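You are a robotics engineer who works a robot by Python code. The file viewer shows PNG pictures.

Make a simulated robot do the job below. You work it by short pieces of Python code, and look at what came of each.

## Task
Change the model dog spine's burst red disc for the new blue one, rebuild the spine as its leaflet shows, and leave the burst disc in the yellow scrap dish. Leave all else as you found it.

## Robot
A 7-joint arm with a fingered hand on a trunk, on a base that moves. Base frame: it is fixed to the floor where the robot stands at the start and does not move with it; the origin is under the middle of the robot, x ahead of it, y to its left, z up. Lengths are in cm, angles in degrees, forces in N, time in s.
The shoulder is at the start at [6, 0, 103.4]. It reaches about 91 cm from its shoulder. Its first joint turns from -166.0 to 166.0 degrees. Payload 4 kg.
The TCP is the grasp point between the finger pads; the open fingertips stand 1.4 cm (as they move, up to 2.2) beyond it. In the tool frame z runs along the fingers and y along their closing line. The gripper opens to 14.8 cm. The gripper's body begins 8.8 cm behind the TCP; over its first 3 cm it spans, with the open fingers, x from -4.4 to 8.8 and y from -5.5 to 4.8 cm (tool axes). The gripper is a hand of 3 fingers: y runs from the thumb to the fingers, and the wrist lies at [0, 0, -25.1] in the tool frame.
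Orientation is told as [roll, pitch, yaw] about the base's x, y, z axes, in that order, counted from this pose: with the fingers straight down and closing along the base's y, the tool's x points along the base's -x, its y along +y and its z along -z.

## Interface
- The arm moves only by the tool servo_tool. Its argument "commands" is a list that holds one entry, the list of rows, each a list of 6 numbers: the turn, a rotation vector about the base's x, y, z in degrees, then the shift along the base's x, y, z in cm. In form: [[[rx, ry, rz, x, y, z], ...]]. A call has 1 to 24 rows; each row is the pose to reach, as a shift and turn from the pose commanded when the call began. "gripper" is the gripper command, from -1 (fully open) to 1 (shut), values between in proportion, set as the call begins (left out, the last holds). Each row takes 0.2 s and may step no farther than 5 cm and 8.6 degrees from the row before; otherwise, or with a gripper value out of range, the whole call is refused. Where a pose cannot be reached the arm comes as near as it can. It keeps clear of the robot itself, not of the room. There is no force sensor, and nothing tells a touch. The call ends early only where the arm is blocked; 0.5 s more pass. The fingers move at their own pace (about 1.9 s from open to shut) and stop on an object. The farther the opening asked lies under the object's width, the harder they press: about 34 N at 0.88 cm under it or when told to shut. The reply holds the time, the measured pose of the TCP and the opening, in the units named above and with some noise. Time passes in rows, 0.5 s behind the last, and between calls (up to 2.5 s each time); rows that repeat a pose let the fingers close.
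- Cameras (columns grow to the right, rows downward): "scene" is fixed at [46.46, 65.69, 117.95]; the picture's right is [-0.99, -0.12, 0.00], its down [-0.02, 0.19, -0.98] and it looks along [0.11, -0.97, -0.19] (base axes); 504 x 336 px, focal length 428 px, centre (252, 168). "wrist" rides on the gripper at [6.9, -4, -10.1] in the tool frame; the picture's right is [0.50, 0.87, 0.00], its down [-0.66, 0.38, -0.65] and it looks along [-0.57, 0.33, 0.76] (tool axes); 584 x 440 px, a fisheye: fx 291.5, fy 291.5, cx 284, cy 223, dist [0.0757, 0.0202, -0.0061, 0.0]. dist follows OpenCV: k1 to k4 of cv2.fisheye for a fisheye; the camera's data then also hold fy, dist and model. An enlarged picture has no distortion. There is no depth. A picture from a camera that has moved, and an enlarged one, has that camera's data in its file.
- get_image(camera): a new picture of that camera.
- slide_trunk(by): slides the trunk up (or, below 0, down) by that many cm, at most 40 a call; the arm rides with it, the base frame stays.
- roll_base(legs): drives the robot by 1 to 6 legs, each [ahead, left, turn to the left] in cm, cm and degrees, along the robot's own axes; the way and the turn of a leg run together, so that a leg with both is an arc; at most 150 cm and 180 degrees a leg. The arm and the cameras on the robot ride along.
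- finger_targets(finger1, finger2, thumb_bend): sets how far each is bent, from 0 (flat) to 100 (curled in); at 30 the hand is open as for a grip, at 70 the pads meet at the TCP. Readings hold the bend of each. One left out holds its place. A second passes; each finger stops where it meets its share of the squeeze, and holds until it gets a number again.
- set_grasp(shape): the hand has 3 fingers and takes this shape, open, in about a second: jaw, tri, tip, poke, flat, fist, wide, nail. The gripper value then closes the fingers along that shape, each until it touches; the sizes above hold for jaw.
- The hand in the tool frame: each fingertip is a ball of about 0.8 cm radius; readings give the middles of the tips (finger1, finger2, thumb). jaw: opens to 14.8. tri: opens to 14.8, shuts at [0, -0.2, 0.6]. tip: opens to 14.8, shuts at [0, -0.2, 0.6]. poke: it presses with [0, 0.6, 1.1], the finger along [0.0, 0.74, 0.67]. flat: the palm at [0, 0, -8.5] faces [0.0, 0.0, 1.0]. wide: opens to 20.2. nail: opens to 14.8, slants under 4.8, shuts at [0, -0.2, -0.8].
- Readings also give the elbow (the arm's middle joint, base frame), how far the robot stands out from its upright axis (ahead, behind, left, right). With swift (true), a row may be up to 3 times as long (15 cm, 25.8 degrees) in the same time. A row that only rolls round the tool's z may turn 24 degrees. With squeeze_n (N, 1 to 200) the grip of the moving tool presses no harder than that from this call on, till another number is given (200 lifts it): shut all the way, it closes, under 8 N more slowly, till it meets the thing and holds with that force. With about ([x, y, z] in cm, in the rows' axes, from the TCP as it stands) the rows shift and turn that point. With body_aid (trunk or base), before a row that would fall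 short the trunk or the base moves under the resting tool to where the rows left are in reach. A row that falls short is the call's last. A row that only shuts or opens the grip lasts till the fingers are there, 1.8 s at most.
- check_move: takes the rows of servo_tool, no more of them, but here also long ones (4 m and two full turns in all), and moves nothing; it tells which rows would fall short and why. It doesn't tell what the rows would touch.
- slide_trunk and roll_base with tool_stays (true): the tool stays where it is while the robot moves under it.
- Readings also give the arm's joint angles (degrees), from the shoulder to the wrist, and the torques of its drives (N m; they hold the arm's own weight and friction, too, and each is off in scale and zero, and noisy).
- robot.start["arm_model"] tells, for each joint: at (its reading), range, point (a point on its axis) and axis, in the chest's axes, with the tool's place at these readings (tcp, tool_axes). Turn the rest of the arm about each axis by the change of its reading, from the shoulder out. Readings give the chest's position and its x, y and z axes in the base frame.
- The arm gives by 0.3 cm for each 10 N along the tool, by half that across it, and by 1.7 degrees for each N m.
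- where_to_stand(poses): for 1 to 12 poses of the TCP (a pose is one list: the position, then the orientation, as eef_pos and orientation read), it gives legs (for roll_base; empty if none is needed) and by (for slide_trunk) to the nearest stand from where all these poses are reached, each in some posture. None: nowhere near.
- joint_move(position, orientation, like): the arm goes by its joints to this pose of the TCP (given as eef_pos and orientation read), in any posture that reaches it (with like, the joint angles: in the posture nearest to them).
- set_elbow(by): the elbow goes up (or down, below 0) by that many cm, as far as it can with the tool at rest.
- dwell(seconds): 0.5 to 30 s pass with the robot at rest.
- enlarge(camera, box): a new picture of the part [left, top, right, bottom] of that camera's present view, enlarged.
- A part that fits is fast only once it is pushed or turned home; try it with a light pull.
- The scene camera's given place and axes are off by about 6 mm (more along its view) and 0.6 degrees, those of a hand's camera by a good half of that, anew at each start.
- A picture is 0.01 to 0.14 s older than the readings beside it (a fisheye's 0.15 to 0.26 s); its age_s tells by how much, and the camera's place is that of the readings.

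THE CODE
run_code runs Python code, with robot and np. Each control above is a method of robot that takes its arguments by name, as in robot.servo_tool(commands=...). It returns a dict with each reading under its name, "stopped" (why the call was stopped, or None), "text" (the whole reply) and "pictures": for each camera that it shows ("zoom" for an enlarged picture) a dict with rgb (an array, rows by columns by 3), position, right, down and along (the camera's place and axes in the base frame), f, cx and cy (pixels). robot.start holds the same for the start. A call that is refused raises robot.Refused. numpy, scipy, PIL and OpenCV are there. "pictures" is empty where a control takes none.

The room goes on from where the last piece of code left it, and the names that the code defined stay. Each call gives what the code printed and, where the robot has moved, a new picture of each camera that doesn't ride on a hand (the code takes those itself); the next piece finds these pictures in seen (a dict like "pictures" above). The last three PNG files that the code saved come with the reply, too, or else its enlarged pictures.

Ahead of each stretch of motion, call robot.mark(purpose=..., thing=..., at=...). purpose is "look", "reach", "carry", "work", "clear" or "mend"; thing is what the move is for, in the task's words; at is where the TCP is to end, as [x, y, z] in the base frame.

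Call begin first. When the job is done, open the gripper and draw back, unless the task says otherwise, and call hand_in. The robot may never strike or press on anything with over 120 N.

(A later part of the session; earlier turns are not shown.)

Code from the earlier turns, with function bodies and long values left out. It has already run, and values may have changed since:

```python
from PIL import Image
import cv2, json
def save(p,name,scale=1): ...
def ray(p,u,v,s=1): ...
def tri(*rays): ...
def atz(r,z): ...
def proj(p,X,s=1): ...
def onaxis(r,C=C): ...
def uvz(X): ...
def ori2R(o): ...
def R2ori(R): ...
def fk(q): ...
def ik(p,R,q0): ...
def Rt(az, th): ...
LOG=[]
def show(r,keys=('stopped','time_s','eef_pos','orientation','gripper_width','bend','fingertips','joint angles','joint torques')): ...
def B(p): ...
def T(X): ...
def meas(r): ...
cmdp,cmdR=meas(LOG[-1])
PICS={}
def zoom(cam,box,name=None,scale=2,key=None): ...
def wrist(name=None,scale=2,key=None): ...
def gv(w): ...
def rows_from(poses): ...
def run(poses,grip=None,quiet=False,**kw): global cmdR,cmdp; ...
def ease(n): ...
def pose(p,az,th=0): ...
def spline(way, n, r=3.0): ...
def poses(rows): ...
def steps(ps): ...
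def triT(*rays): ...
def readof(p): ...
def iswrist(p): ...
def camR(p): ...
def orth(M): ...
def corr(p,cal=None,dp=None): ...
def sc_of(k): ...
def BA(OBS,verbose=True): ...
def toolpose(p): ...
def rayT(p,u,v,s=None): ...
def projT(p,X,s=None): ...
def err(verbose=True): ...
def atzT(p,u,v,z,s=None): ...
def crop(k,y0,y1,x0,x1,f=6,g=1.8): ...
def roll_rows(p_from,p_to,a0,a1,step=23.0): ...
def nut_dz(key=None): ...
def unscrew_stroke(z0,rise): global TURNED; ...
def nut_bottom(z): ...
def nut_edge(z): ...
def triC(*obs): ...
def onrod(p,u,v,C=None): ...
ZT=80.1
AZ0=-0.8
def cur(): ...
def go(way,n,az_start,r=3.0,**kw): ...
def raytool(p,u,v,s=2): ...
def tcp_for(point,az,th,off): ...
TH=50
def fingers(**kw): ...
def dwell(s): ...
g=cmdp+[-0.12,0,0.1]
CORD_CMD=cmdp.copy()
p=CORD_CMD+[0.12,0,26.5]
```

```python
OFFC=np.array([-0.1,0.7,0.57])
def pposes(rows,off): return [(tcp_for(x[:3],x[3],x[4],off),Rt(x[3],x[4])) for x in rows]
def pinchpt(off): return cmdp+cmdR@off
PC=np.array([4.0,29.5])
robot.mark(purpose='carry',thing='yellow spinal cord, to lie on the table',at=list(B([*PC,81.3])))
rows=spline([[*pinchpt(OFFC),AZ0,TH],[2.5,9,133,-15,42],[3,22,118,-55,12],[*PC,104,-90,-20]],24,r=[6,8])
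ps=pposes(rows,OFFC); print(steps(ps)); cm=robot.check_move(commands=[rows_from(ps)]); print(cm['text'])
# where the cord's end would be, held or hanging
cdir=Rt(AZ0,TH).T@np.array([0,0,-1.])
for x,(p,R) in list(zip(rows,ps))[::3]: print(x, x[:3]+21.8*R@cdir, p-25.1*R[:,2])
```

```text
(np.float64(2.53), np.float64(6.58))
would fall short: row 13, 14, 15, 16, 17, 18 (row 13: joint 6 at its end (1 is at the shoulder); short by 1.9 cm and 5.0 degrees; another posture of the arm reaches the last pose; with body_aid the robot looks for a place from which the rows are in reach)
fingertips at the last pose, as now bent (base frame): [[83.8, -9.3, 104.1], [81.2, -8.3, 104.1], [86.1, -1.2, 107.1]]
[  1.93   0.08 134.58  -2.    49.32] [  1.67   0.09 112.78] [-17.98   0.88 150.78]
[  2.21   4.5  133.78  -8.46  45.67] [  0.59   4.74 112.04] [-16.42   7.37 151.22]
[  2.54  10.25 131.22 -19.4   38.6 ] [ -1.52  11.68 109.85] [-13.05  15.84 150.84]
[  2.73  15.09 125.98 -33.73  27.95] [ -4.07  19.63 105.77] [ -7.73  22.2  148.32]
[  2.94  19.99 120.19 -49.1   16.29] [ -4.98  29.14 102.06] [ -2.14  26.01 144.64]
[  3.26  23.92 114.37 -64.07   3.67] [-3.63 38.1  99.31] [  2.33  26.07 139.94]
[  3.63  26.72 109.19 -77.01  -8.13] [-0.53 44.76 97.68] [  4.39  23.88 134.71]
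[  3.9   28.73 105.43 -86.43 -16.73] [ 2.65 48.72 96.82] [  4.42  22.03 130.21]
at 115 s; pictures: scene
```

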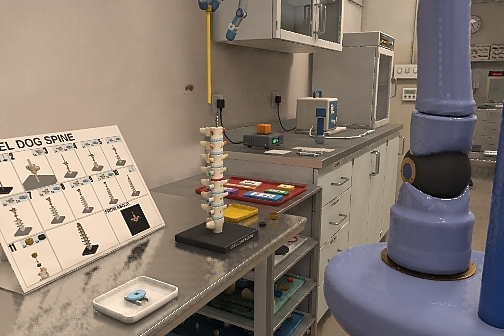

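```python
rows=spline([[*pinchpt(OFFC),AZ0,TH],[1.5,10,133,-8,48],[0,15,112,-30,36],[1,21,105,-60,8],[*PC,103.5,-90,-22]],24,r=[5,8,8])
ps=pposes(rows,OFFC); print(steps(ps)); cm=robot.check_move(commands=[rows_from(ps)]); print(cm['text'])
for x,(p,R) in list(zip(rows,ps))[::2]: print(x, x[:3]+21.8*R@cdir, p-25.1*R[:,2])
if 'every row' in cm['text'] and steps(ps)[1]<8.6:
    r=run(ps); err()
    a=wrist('z1.png',2,'w34')
```

```text
(np.float64(3.36), np.float64(8.81))
every row is in reach
fingertips at the last pose, as now bent (base frame): [[83.8, -9.3, 103.6], [81.2, -8.3, 103.6], [86.0, -1.3, 106.9]]
[  1.84   0.29 134.56  -1.49  49.81] [  1.77   0.29 112.76] [-18.21   0.91 150.59]
[  1.73   3.61 134.03  -3.72  49.19] [  1.42   3.63 112.23] [-18.11   5.   150.27]
[  1.53   8.14 132.74  -7.27  48.04] [  0.79   8.24 110.95] [-17.86  10.72 149.38]
[  1.16  11.15 128.18 -13.05  45.25] [ -0.6   11.56 106.45] [-17.06  15.47 145.76]
[  0.71  12.62 121.98 -19.54  41.7 ] [ -2.25  13.68 100.41] [-15.84  18.61 140.68]
[  0.31  14.32 115.53 -27.13  37.13] [-4.01 16.53 94.28] [-13.93  21.73 135.57]
[  0.31  16.61 110.39 -38.13  28.26] [-6.04 21.6  90.14] [ -9.67  24.58 132.67]
[  0.73  19.22 107.21 -50.92  16.44] [-6.87 28.58 89.04] [ -4.2   25.45 131.63]
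[  1.45  22.06 105.23 -63.1    4.75] [-5.55 35.86 89.88] [  0.26  24.62 130.75]
[  2.37  24.88 104.32 -73.7   -5.7 ] [-2.68 42.17 92.03] [  2.99  23.13 129.93]
[  3.22  27.29 103.89 -82.19 -14.19] [ 0.55 46.73 94.4 ] [  4.08  21.74 128.95]
[  3.81  28.97 103.59 -88.15 -20.15] [ 3.15 49.47 96.19] [  4.18  20.8  127.93]
at 115 s; pictures: scene
```

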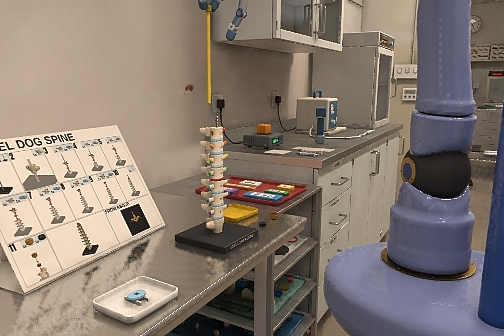

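```python
rows=spline([[*pinchpt(OFFC),AZ0,TH],[1.5,10,133,-8,48],[0,15,112,-30,36],[1,21,105,-58,10],[3.2,27.5,103.5,-80,-13]],24,r=[5,8,8])
ps=pposes(rows,OFFC); print(steps(ps)); cm=robot.check_move(commands=[rows_from(ps)]); print(cm['text'])
if 'every row' in cm['text'] and steps(ps)[1]<8.6:
    r=run(ps); err()
    a=wrist('z1.png',2,'w34')
```

```text
(np.float64(3.15), np.float64(7.73))
every row is in reach
fingertips at the last pose, as now bent (base frame): [[82.3, -10.5, 103.6], [79.5, -10.0, 103.6], [83.2, -1.9, 105.6]]
stopped None t 119.9 tcp [  3.23  28.06 104.5 ] err [ 0.02 -0.01  0.29] rot err [0.08 0.12 0.2 ] w 7.38
   bend [67.0, 65.0, 33.0] tips [[1.3, 0.62, 0.55], [-1.52, 0.67, 0.65], [0.0, -8.23, 0.6]] q [2.7, 50.2, 59.3, 52.2, -30.0, 88.1, 120.0] tau [0.85, -17.66, 4.49, -4.83, 0.37, -0.26, -0.08] chest z 103.41
true tcp [  3.06  27.9  104.49] minus cmd [-0.14 -0.16  0.28] rot [0.13 0.14 0.2 ]
at 120 s; pictures: scene, z1.png
```

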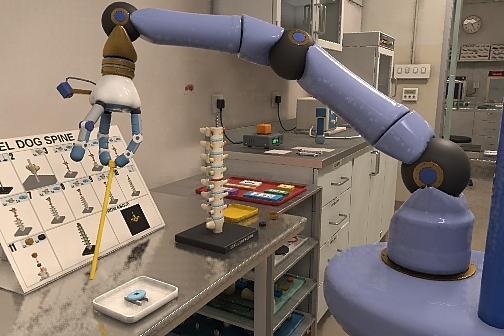

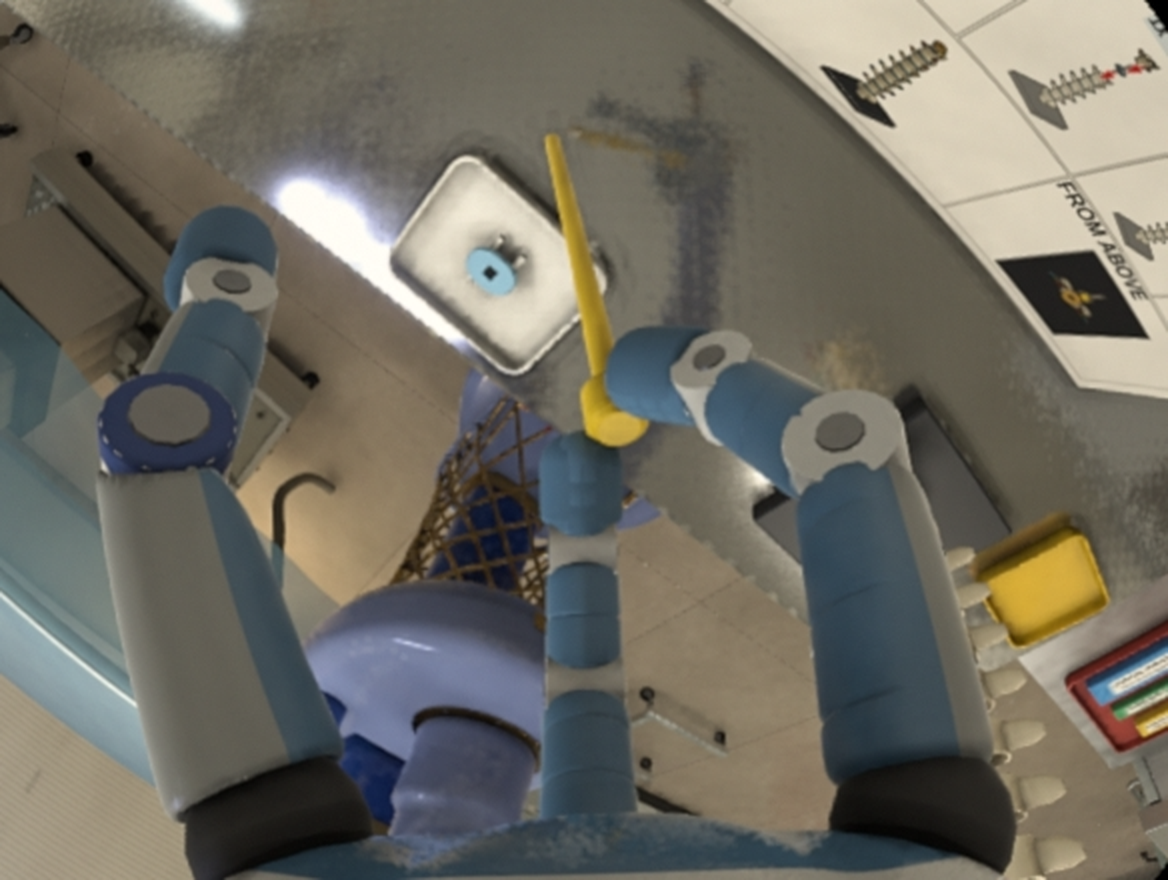

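```python
b=zoom('scene',[50,140,190,300],'z2.png',2.5,'s34a')
a=zoom('wrist',[240,40,320,120],'z1.png',1.5,'w34a')
c=zoom('wrist',[215,130,365,280],'z3.png',1.5,'w34b')
PICS['w34d']=zoom('wrist',[205,95,285,175])
print('elbow',T(LOG[-1]['elbow']),'pinch',pinchpt(OFFC))
```

```text
elbow [-21.72   3.74 123.42] pinch [  3.2  27.5 103.5]
at 120 s; pictures: z2.png, z1.png, z3.png
```

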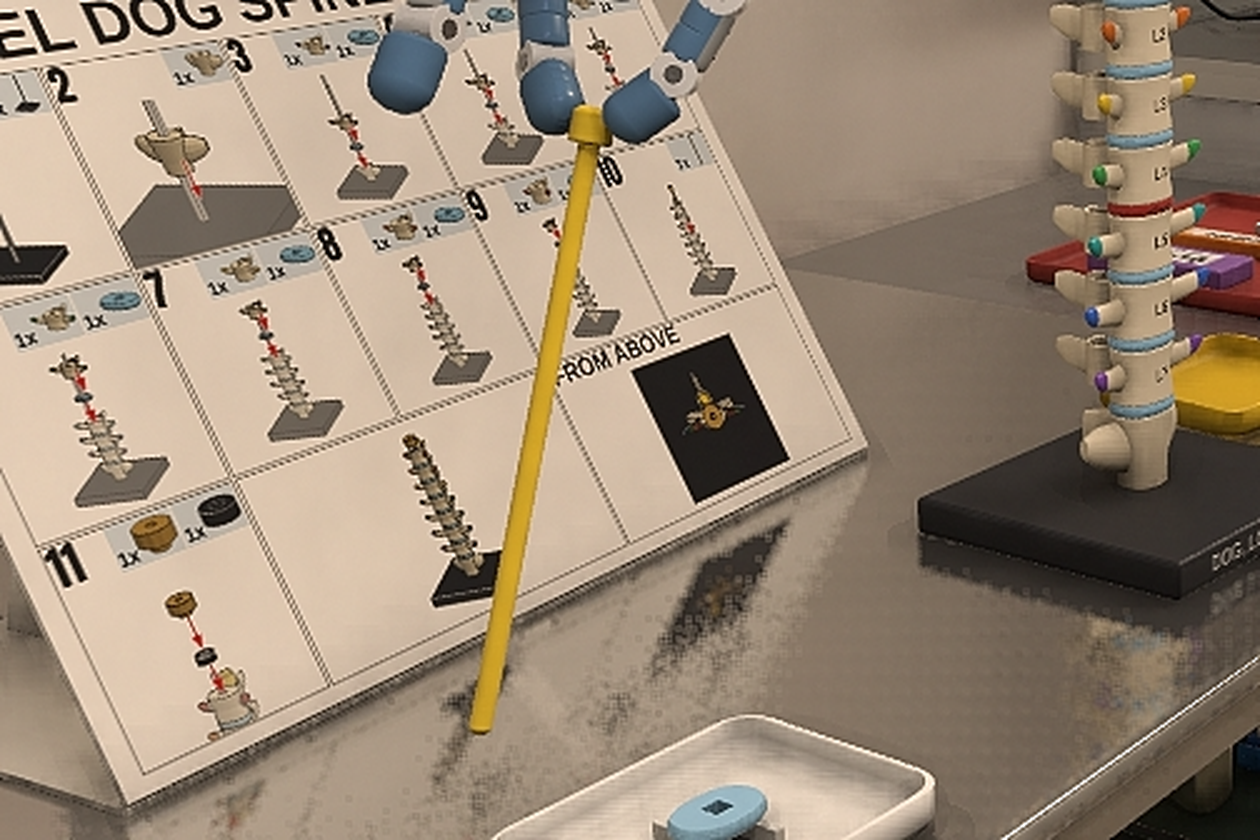

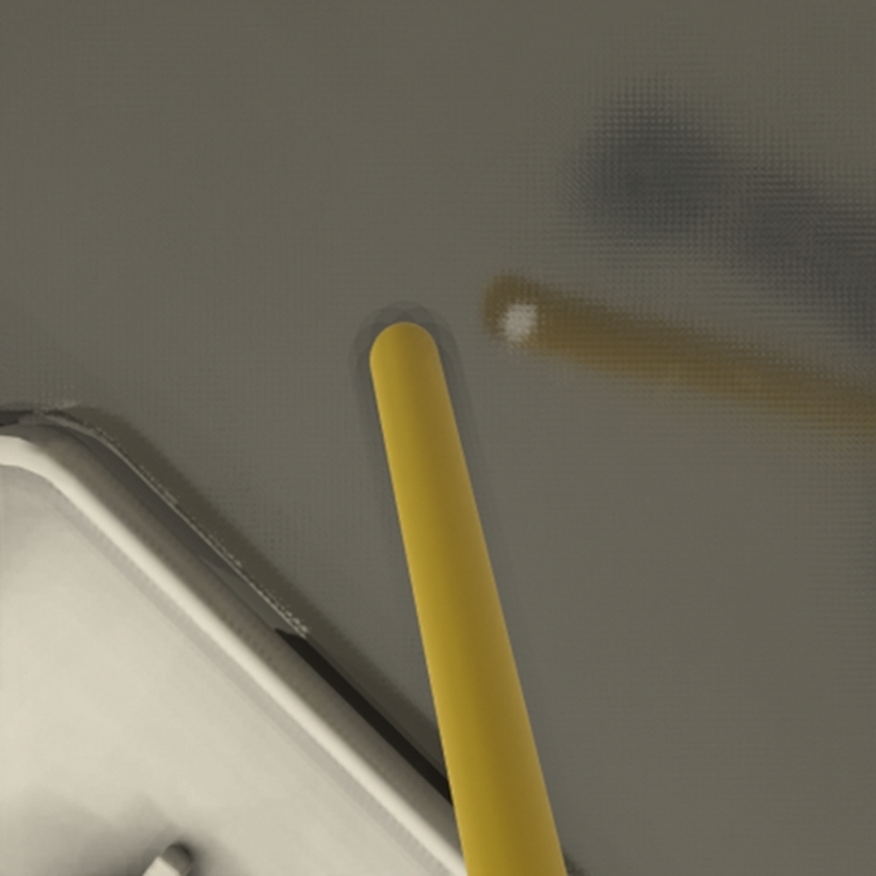

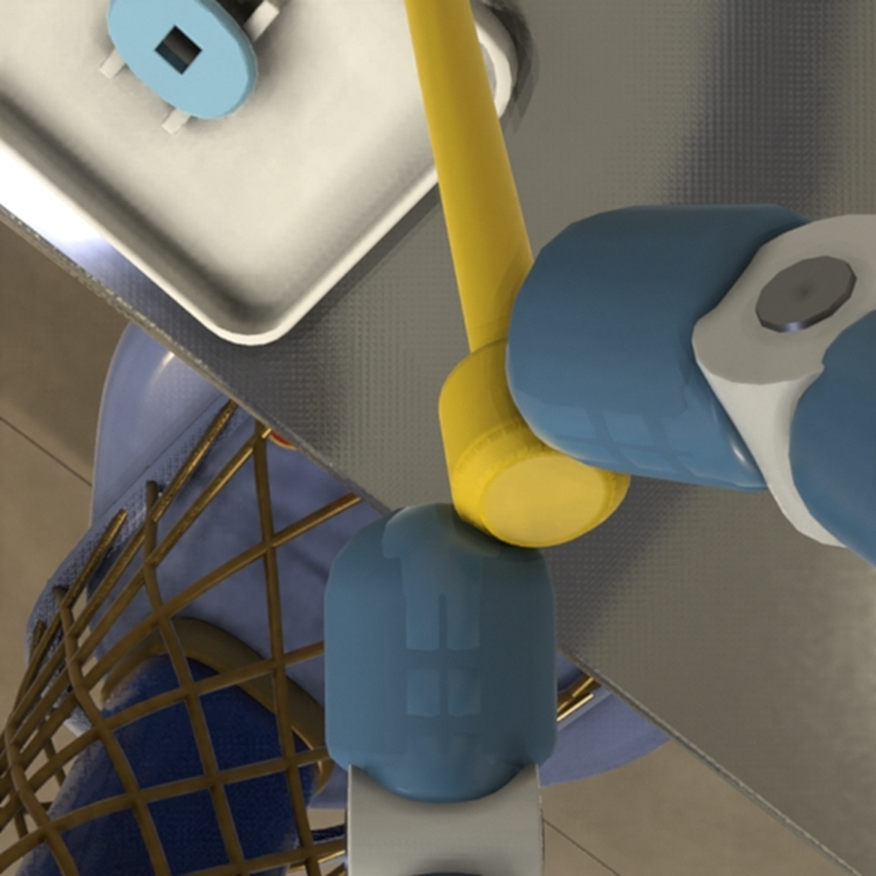

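```python
tip,e1=tri(rayT(PICS['w34a'],404,352,1.5),rayT(PICS['s34a'],480,730)); hd,e2=tri(rayT(PICS['w34b'],542,497,1.5),rayT(PICS['s34a'],590,110))
print(tip,e1,hd,e2,np.linalg.norm(tip-hd)); d=(tip-hd)/np.linalg.norm(tip-hd); print('angle',np.degrees(np.arccos(-d[2])),'azimuth',np.degrees(np.arctan2(d[1],d[0])), 'along tool x', np.degrees(np.arcsin(d@cmdR[:,0])))
tp,tR=toolpose(PICS['w34b']); print('head top in tool',tR.T@(hd-tp))
```

```text
[ 2.42 34.83 83.15] [0.02 0.02] [  3.37  27.41 103.81] [0.27 0.27] 21.971726365270083
angle 19.920014531440675 azimuth 97.27338122660353 along tool x 0.9286708659652928
head top in tool [0.22 0.68 0.54]
at 120 s; pictures: none, as the robot has not moved
```

```python
LC=21.65; vt=34+LC*np.sin(np.radians(20)); UC=3.8
way=[[*pinchpt(OFFC),-80,-13],[UC,34,102.2,-90,-16],[UC,34,80.2+LC*np.cos(np.radians(20))+0.15,-90,-16]]
for al in (27,34,41,48):
    way.append([UC,vt-LC*np.sin(np.radians(al))-0.02*(al-20),80.25+LC*np.cos(np.radians(al)),-90,-16])
way+= [[UC,24.6,90,-90,-17],[UC,26.5,82.2,-90,-18]]
rows=spline(way,24,r=[2,0.6,1,1,1,2,3]); print(rows[:,:3].T)
ps=pposes(rows,OFFC); print(steps(ps)); cm=robot.check_move(commands=[rows_from(ps)]); print(cm['text'])
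if 'every row' in cm['text']:
    r=run(ps); err()
    a=wrist('z1.png',2,'w35'); b=zoom('scene',[20,225,170,325],'z2.png',2.5,'s35a')
```

```text
[[  3.24   3.3    3.37   3.46   3.56   3.67   3.78   3.8    3.8    3.8    3.8    3.8    3.8    3.8    3.8    3.8    3.8    3.8    3.8    3.8    3.8
    3.8    3.8    3.8 ]
 [ 27.94  28.57  29.37  30.31  31.4   32.59  33.8   33.58  32.03  30.47  28.93  27.44  26.04  25.    24.69  24.69  24.85  25.11  25.42  25.72  25.98
   26.2   26.38  26.5 ]
 [103.41 103.29 103.13 102.94 102.72 102.47 101.91 100.51  99.81  99.01  98.1   97.06  95.91  94.48  92.77  91.08  89.47  87.98  86.62  85.39  84.32
   83.41  82.7   82.2 ]]
(np.float64(1.81), np.float64(1.94))
every row is in reach
fingertips at the last pose, as now bent (base frame): [[82.3, -11.9, 82.3], [79.8, -10.8, 82.3], [84.7, -3.8, 85.1]]
stopped None t 125.2 tcp [ 3.94 26.98 83.2 ] err [ 0.04 -0.01  0.24] rot err [ 0.1 -0.  -0.1] w 7.36
   bend [68.0, 67.0, 33.0] tips [[0.97, 0.6, 0.48], [-1.27, 0.7, 0.68], [0.0, -8.23, 0.6]] q [11.5, 60.1, 52.8, 78.6, -34.2, 52.9, 129.7] tau [0.33, -16.79, 5.25, -4.49, 0.21, -0.35, -0.06] chest z 103.45
true tcp [ 3.88 26.91 83.34] minus cmd [-0.02 -0.08  0.38] rot [ 0.05  0.02 -0.23]
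at 125 s; pictures: scene, z1.png, z2.png
```

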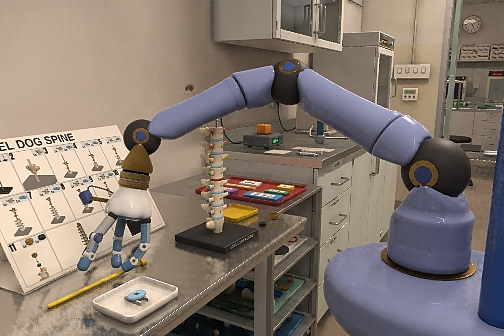

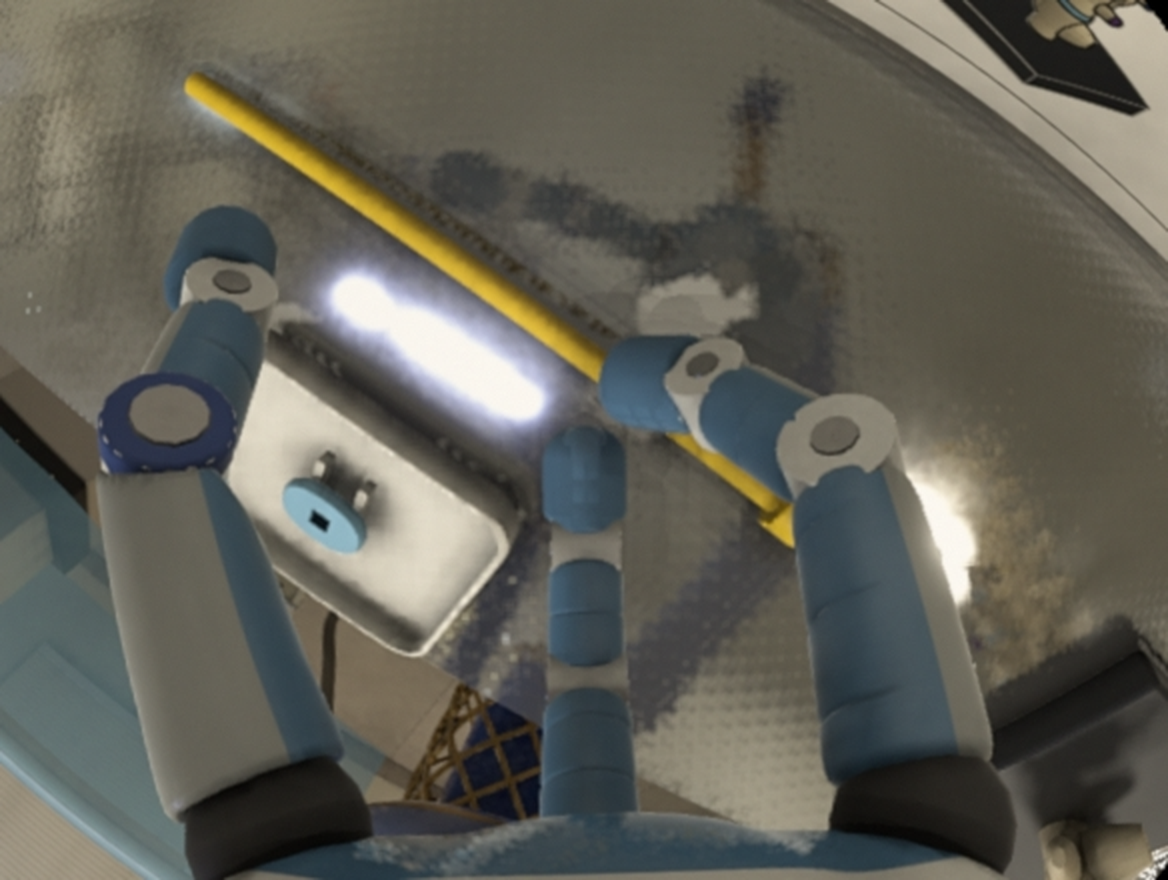

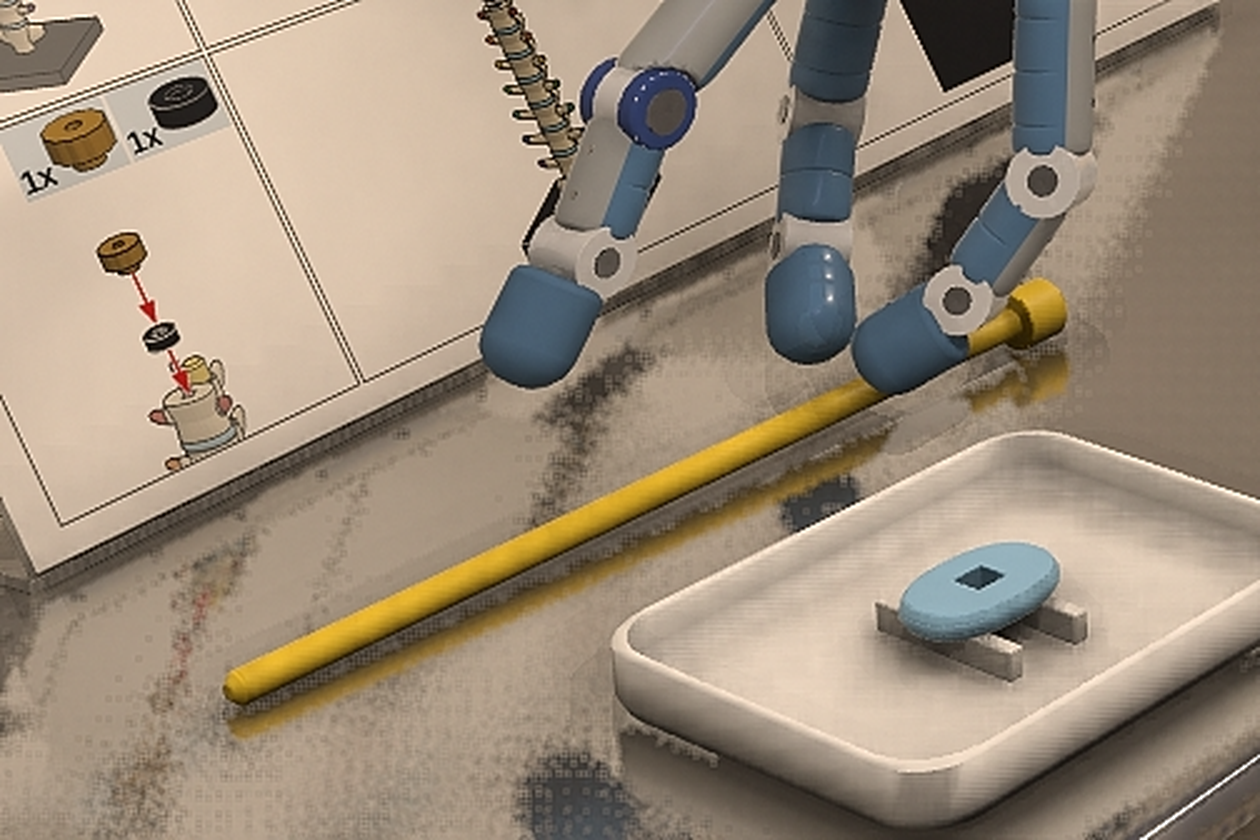

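```python
b2=zoom('scene',[20,225,170,325],'z2.png',2.5,'s35b')
print(np.abs(b2['rgb'].astype(float)-PICS['s35a']['rgb']).mean())
print('tip',atzT(PICS['s35a'],232,686,ZT+0.4),atzT(PICS['w35'],190,83,ZT+0.4),'head',atzT(PICS['s35a'],1037,313,ZT+0.75),atzT(PICS['w35'],772,518,ZT+0.75))
a=zoom('wrist',[120,210,210,300],'z1.png',2,'w35a')
```

```text
0.8084707262534644
tip [ 4.7  42.15 80.5 ] [ 4.46 42.34 80.5 ] head [ 3.73 20.74 80.85] [ 3.24 21.   80.85]
at 125 s; pictures: z2.png, z1.png
```

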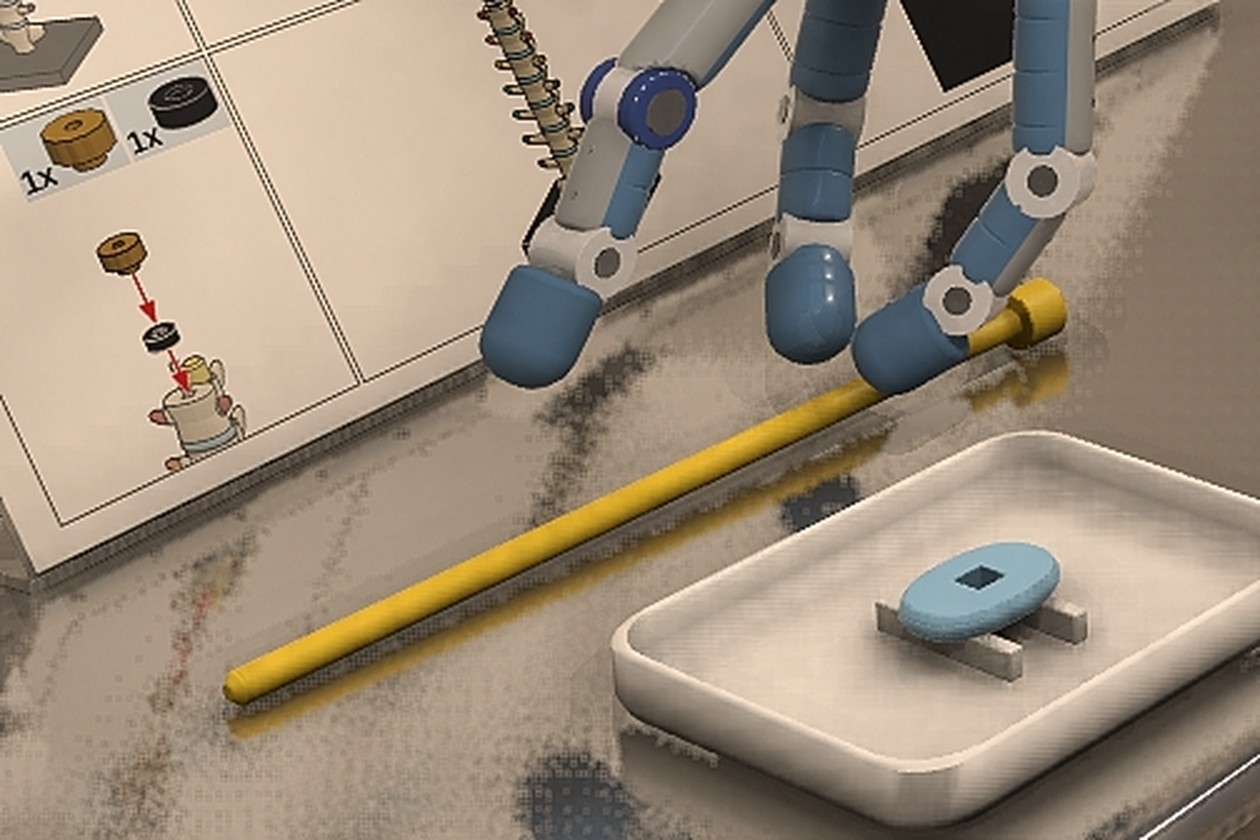

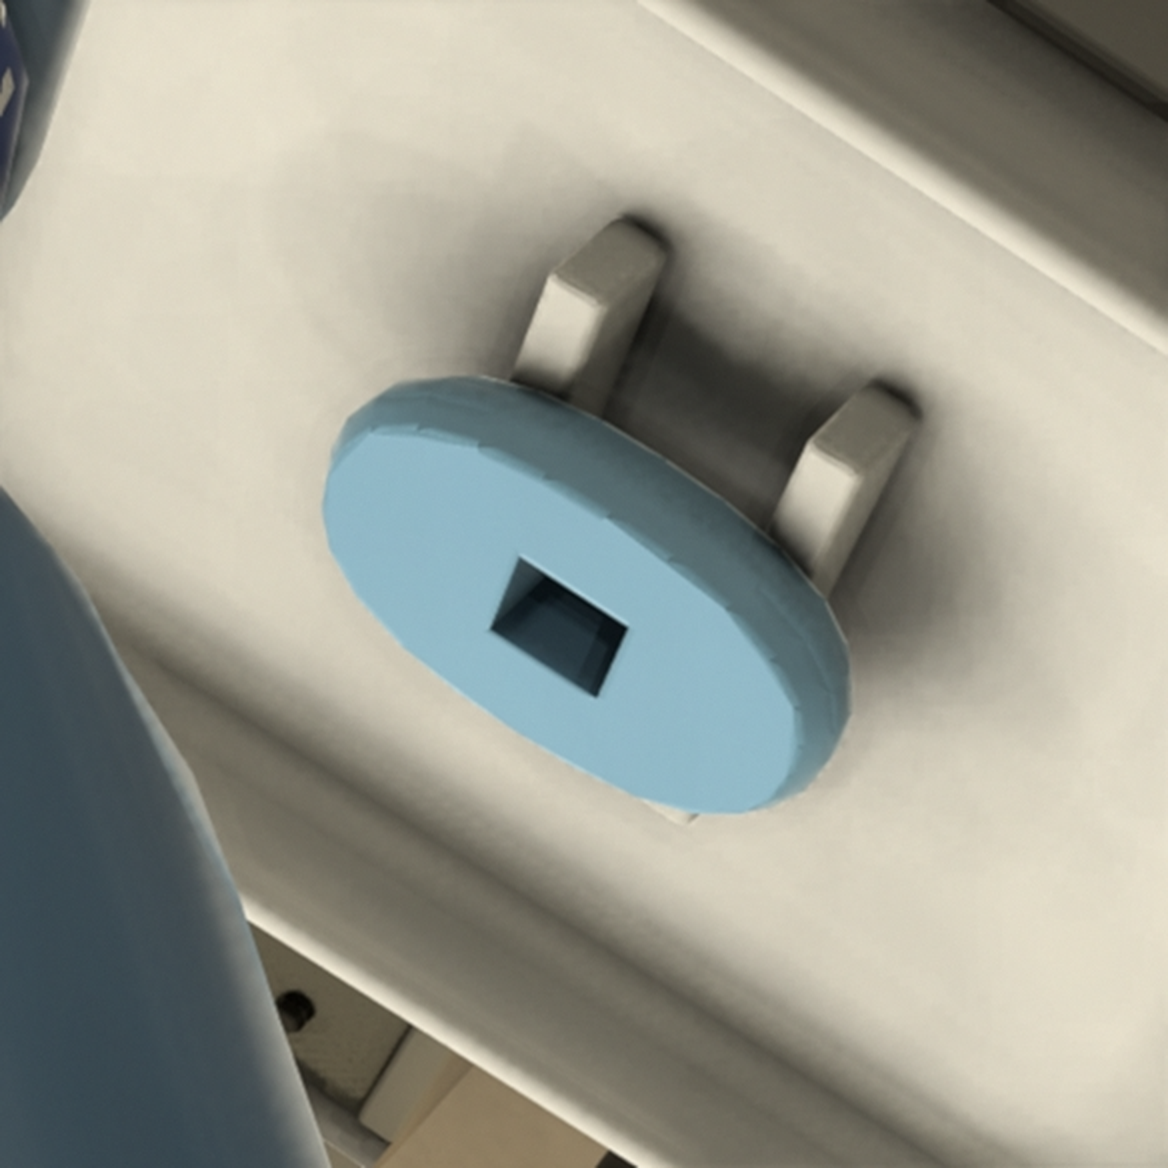

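```python
CORD_HEAD=np.array([3.6,20.7]); CORD_TIP=np.array([4.6,42.3])
robot.mark(purpose='reach',thing='vertebra L1',at=list(B([0.1,-0.82,107.1])))
ps=poses(spline([[*cmdp,-90,-18],[2,25,98,-65,-8],[0,14,114,-25,0],[0.2,-0.65,115,AZ0,0],[0.2,-0.65,112.2,AZ0,0]],22,r=[6,7,2.5]))
print(steps(ps)); cm=robot.check_move(commands=[rows_from(ps)]); print(cm['text'])
if 'every row' in cm['text']:
    r=run(ps,grip=gv(4.6)); err(); print('elbow',T(r['elbow']))
    a=zoom('wrist',[215,110,365,260],'z1.png',2,'w36a')
    b=zoom('scene',[182,100,252,147],'z2.png',2.5,'s36a')
```

```text
(np.float64(2.98), np.float64(6.23))
every row is in reach
fingertips at the last pose, as now bent (base frame): [[67.3, -33.9, 111.8], [66.4, -36.0, 111.7], [58.9, -31.0, 111.7]]
stopped None t 130.1 tcp [  0.12  -0.67 112.49] err [-0.08 -0.02  0.29] rot err [ 0.2  0.1 -0.1] w 4.58
   bend [58.0, 58.0, 58.0] tips [[2.74, 1.53, 0.58], [-2.57, 1.52, 0.59], [0.0, -3.11, 0.63]] q [41.2, 42.2, 79.4, 63.6, -42.5, 102.7, 23.9] tau [-0.22, -13.19, 4.33, -4.59, 0.01, 0.06, -0.02] chest z 103.41
true tcp [  0.05  -0.93 112.52] minus cmd [-0.15 -0.28  0.32] rot [ 0.09 -0.01 -0.08]
elbow [-29.19 -10.33 127.86]
at 130 s; pictures: scene, z1.png, z2.png
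```

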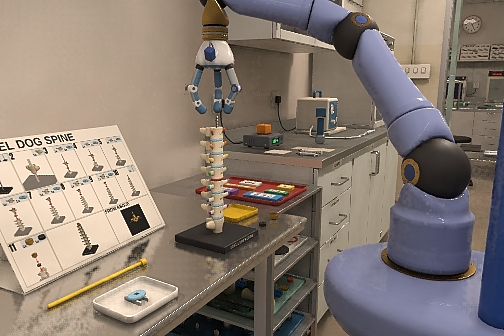

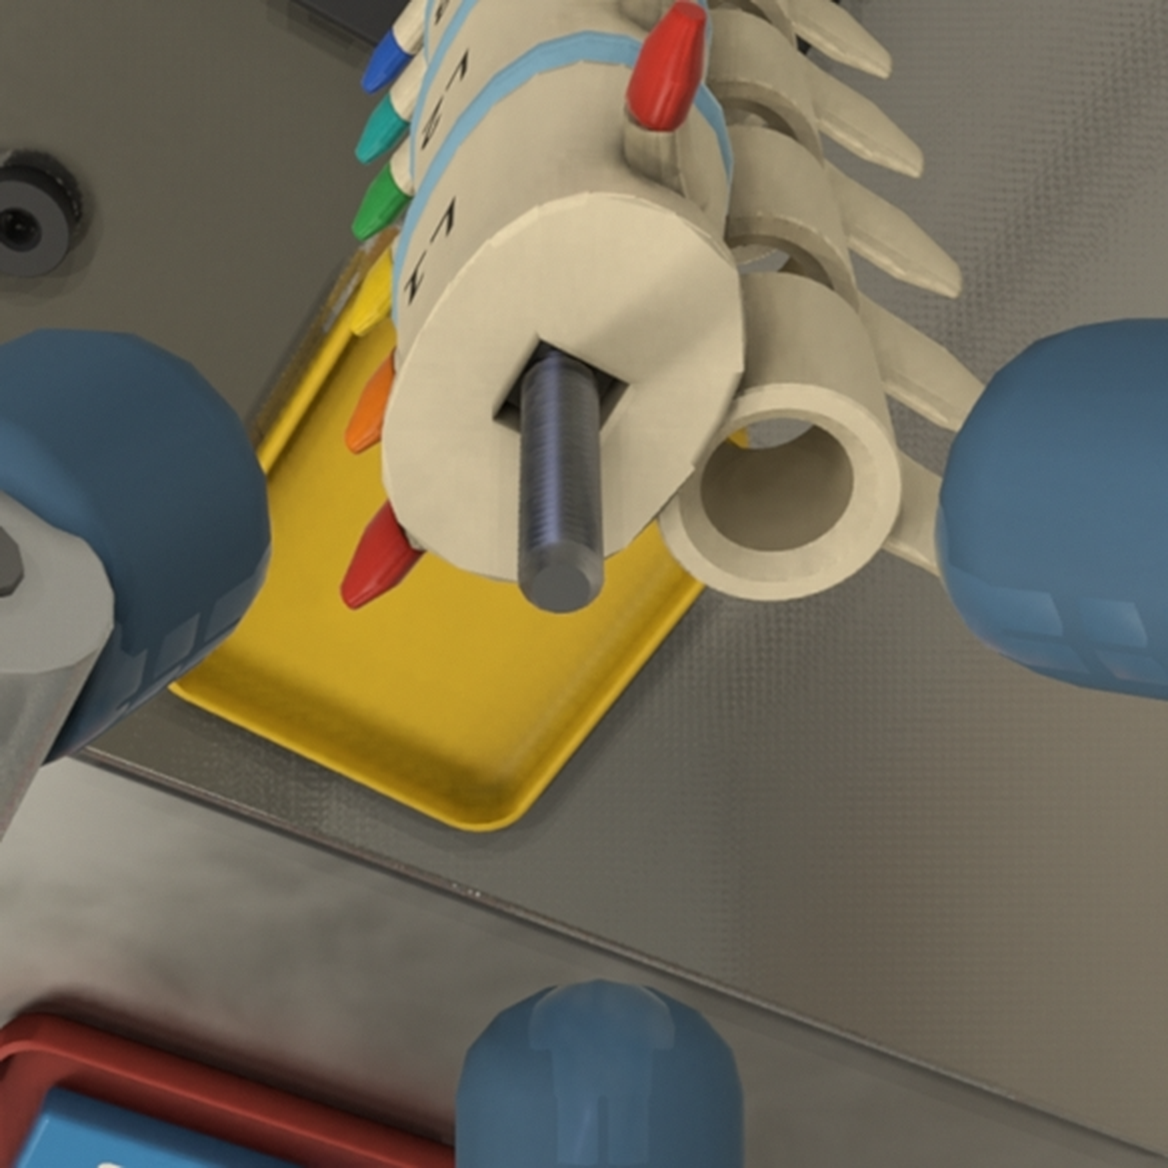

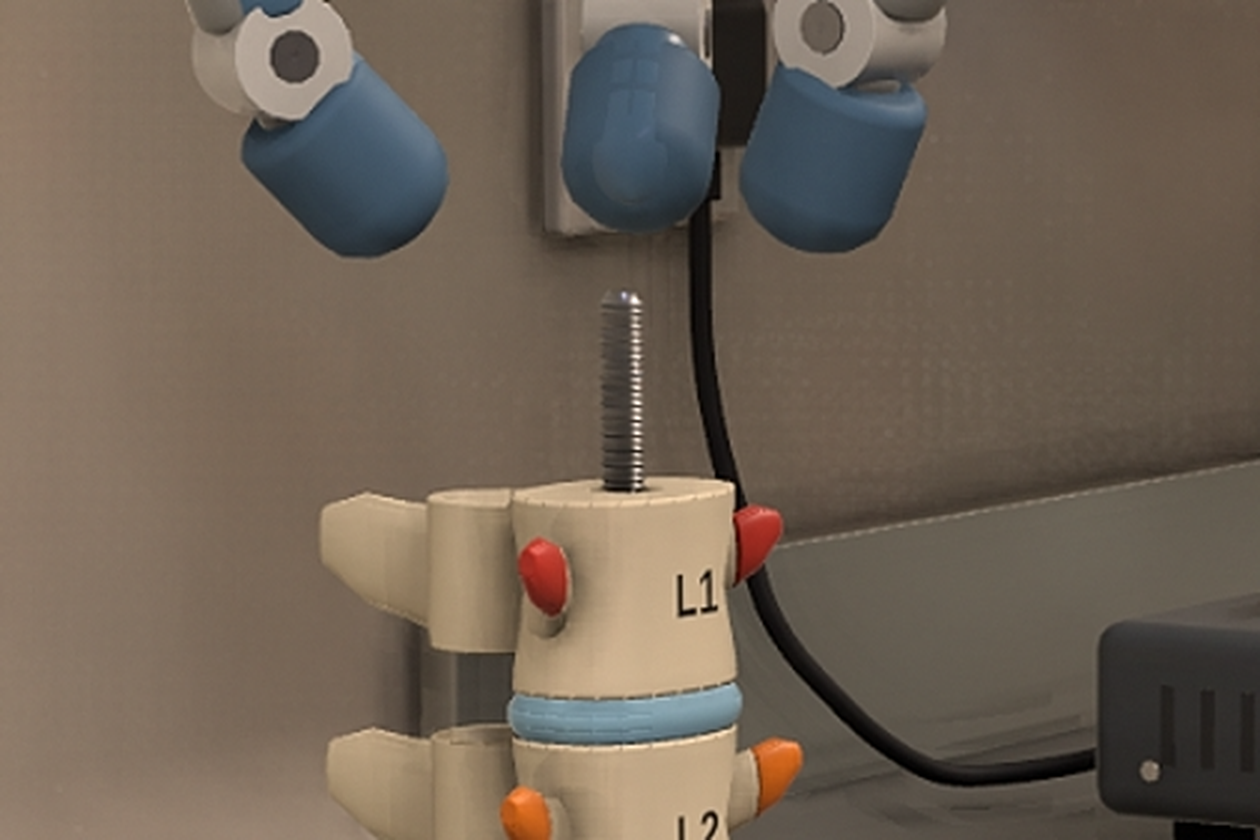

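```python
p=PICS['w36a']; tp,_=toolpose(p); rt=atzT(p,560,587,110.37); print('rod-tcp',rt-tp)
h=np.array([atzT(p,u,v,107.8) for u,v in [(538,335),(628,382),(495,417)]]); c=(h[1]+h[2])/2; print('hole',h-c,c-tp)
print('outline',np.array([atzT(p,u,v,107.8)-c for u,v in [(385,440),(420,350),(470,262),(530,212),(590,194),(660,206),(722,247),(742,300),(742,372),(694,465),(610,555),(510,580),(440,555),(396,515)]])[:,:2].T)
print('ring',[atzT(p,u,v,107.7)-c for u,v in [(778,490),(900,490),(778,598),(852,490),(700,490)]])
r=robot.set_elbow(by=6); LOG.append(r); print(r['text']); err()
```

```text
rod-tcp [-0.34  0.06 -2.15]
hole [[-0.41  0.38  0.  ]
 [ 0.37  0.37  0.  ]
 [-0.37 -0.37  0.  ]] [-0.33  0.08 -4.72]
outline [[-1.03 -1.13 -1.12 -0.92 -0.61 -0.12  0.43  0.77  1.08  1.18  1.02  0.42 -0.18 -0.66]
 [-0.96 -0.15  0.65  1.19  1.52  1.68  1.63  1.35  0.86  0.   -1.02 -1.62 -1.68 -1.52]]
ring [array([ 1.92,  0.09, -0.1 ]), array([ 2.76,  0.55, -0.1 ]), array([ 2.47, -0.77, -0.1 ]), array([ 2.43,  0.37, -0.1 ]), array([ 1.38, -0.21, -0.1 ])]
time_s: 131.5
eef_pos: [66.55, -34.45, 112.45]
orientation: [-0.1, 0.3, -115.8]
gripper_width: 4.58
shape: jaw
bend: [58.0, 58.0, 58.0]
fingertips: [[2.74, 1.53, 0.58], [-2.57, 1.52, 0.59], [0.0, -3.11, 0.63]]
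joint angles: [17.5, 25.5, 23.6, 63.4, -9.7, 93.0, 4.1]
joint torques: [1.03, -13.97, 1.58, -6.16, -0.03, -0.02, 0.02]
elbow: [36.39, -22.19, 132.3]
trunk travel left (down, up): [-46.9, 12.1]
robot x, y, heading: [17.38, -8.89, -25.3]
stands out: [60.1, 34.8, 34.7, 32.3]
chest position: [17.5, -8.88, 103.42]
chest axes: [[0.9048, -0.4258, -0.0001], [0.4258, 0.9048, -0.0003], [0.0002, 0.0003, 1.0]]
true tcp [  0.21  -0.8  112.44] minus cmd [ 0.01 -0.15  0.24] rot [ 0.21  0.1  -0.1 ]
at 132 s; pictures: scene
```

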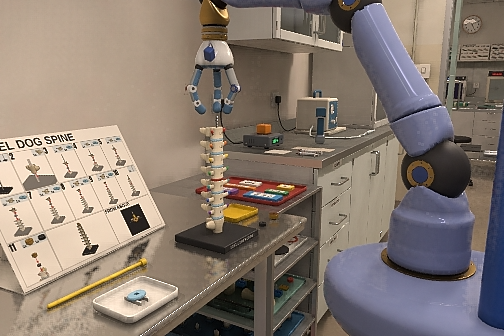

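```python
def mark_pts(p,pts,name,scale=2,lines=()):
    im=cv2.resize(p['rgb'],None,fx=scale,fy=scale,interpolation=cv2.INTER_CUBIC).copy()
    for X in pts:
        u,v=projT(p,X,scale); cv2.drawMarker(im,(int(round(u)),int(round(v))),(255,0,0),cv2.MARKER_CROSS,14,1)
    for L in lines:
        P=np.array([projT(p,X,scale) for X in L]); cv2.polylines(im,[np.round(P*16).astype(np.int32)],False,(0,255,0),1,cv2.LINE_AA,4)
    Image.fromarray(im).save(name)
a=zoom('wrist',[215,110,365,260],'z1.png',2,'w37a')
```

```text
at 132 s; pictures: z1.png
```

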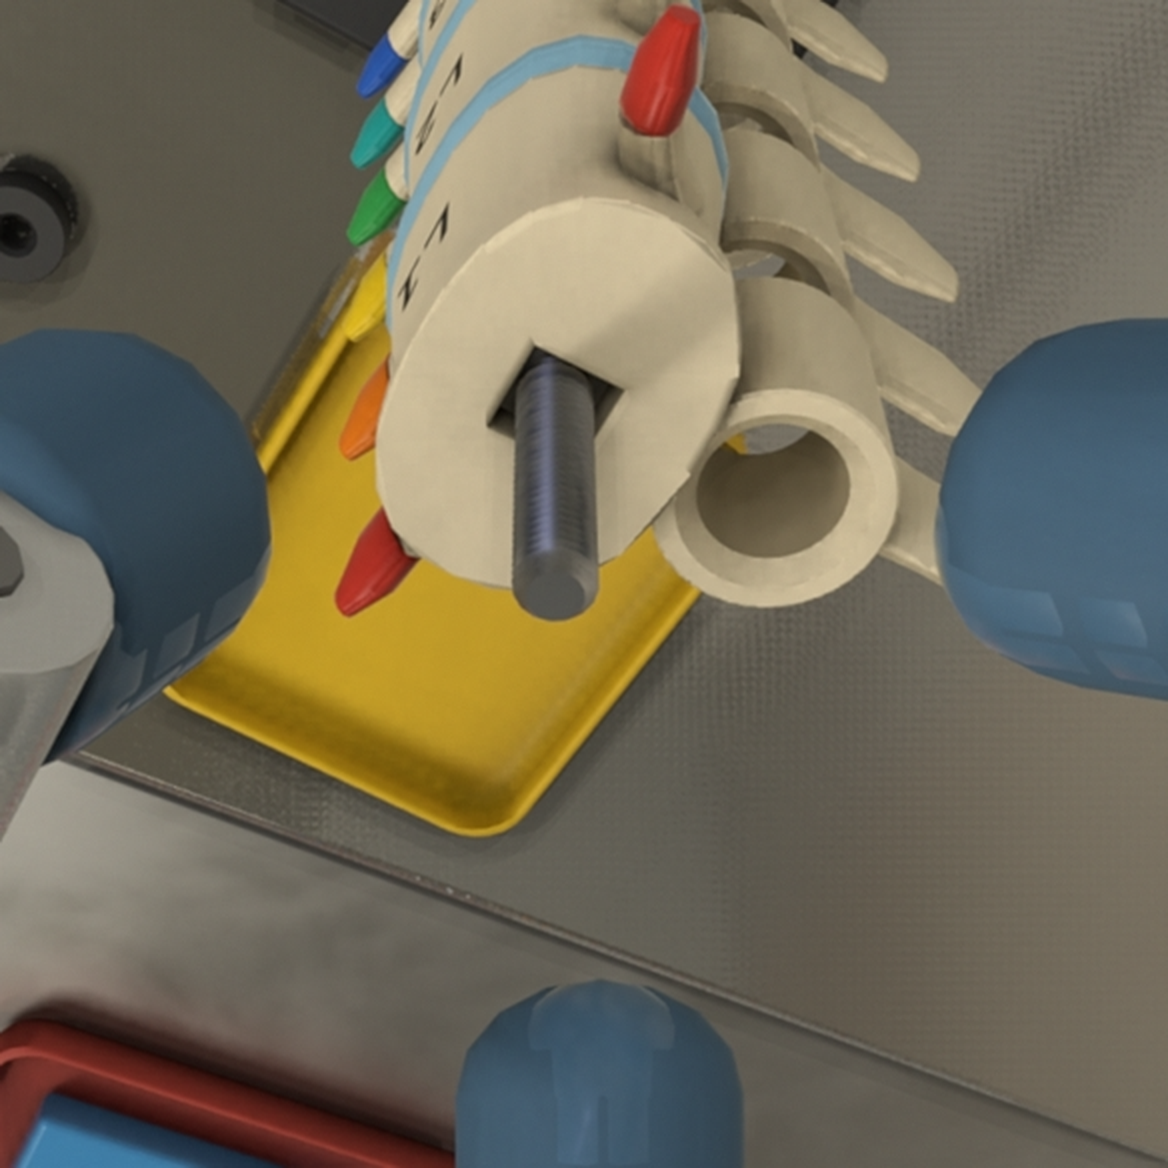

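```python
p=PICS['w37a']; tp,_=toolpose(p); rel=atzT(p,554,596,110.37)-tp; print('rod-tcp',rel)
g=np.array([cmdp[0]+rel[0]+0.25,cmdp[1]+rel[1],107.1-0.24]); print(g)
r=go([[g[0],g[1],110,AZ0,0],[*g,AZ0,0]],6,AZ0,r=0.5); err()
r=run([pose(g,AZ0)]*5,grip=1,squeeze_n=8); err()
a=zoom('wrist',[200,130,380,310],'z1.png',2,'w38a')
b=zoom('scene',[182,105,252,152],'z2.png',2.5,'s38a')
```

```text
rod-tcp [-0.37  0.03 -2.07]
[  0.08  -0.62 106.86]
steps (np.float64(1.17), 0)
stopped None t 133.1 tcp [  0.01  -0.54 107.05] err [-0.07  0.08  0.19] rot err [ 0.2  0.1 -0.1] w 4.58
   bend [58.0, 58.0, 58.0] tips [[2.74, 1.53, 0.58], [-2.57, 1.52, 0.59], [0.0, -3.11, 0.63]] q [18.6, 24.5, 23.2, 74.5, -9.4, 83.0, 4.5] tau [0.67, -13.61, 1.31, -6.3, 0.06, -0.06, -0.06] chest z 103.42
true tcp [  0.09  -0.86 107.16] minus cmd [ 0.02 -0.25  0.3 ] rot [ 0.08  0.05 -0.04]
stopped None t 135.2 tcp [  0.01  -0.58 107.05] err [-0.06  0.04  0.19] rot err [ 0.2  0.1 -0.1] w 2.44
   bend [63.0, 63.0, 64.0] tips [[1.76, 1.0, 0.56], [-1.73, 1.05, 0.57], [0.02, -1.9, 0.57]] q [18.7, 24.5, 23.2, 74.5, -9.4, 83.0, 4.4] tau [0.05, -13.82, 1.76, -6.59, 0.27, 0.08, -0.03] chest z 103.42
true tcp [  0.1   -0.9  107.17] minus cmd [ 0.03 -0.29  0.31] rot [ 0.08  0.03 -0.05]
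at 135 s; pictures: scene, z1.png, z2.png
```

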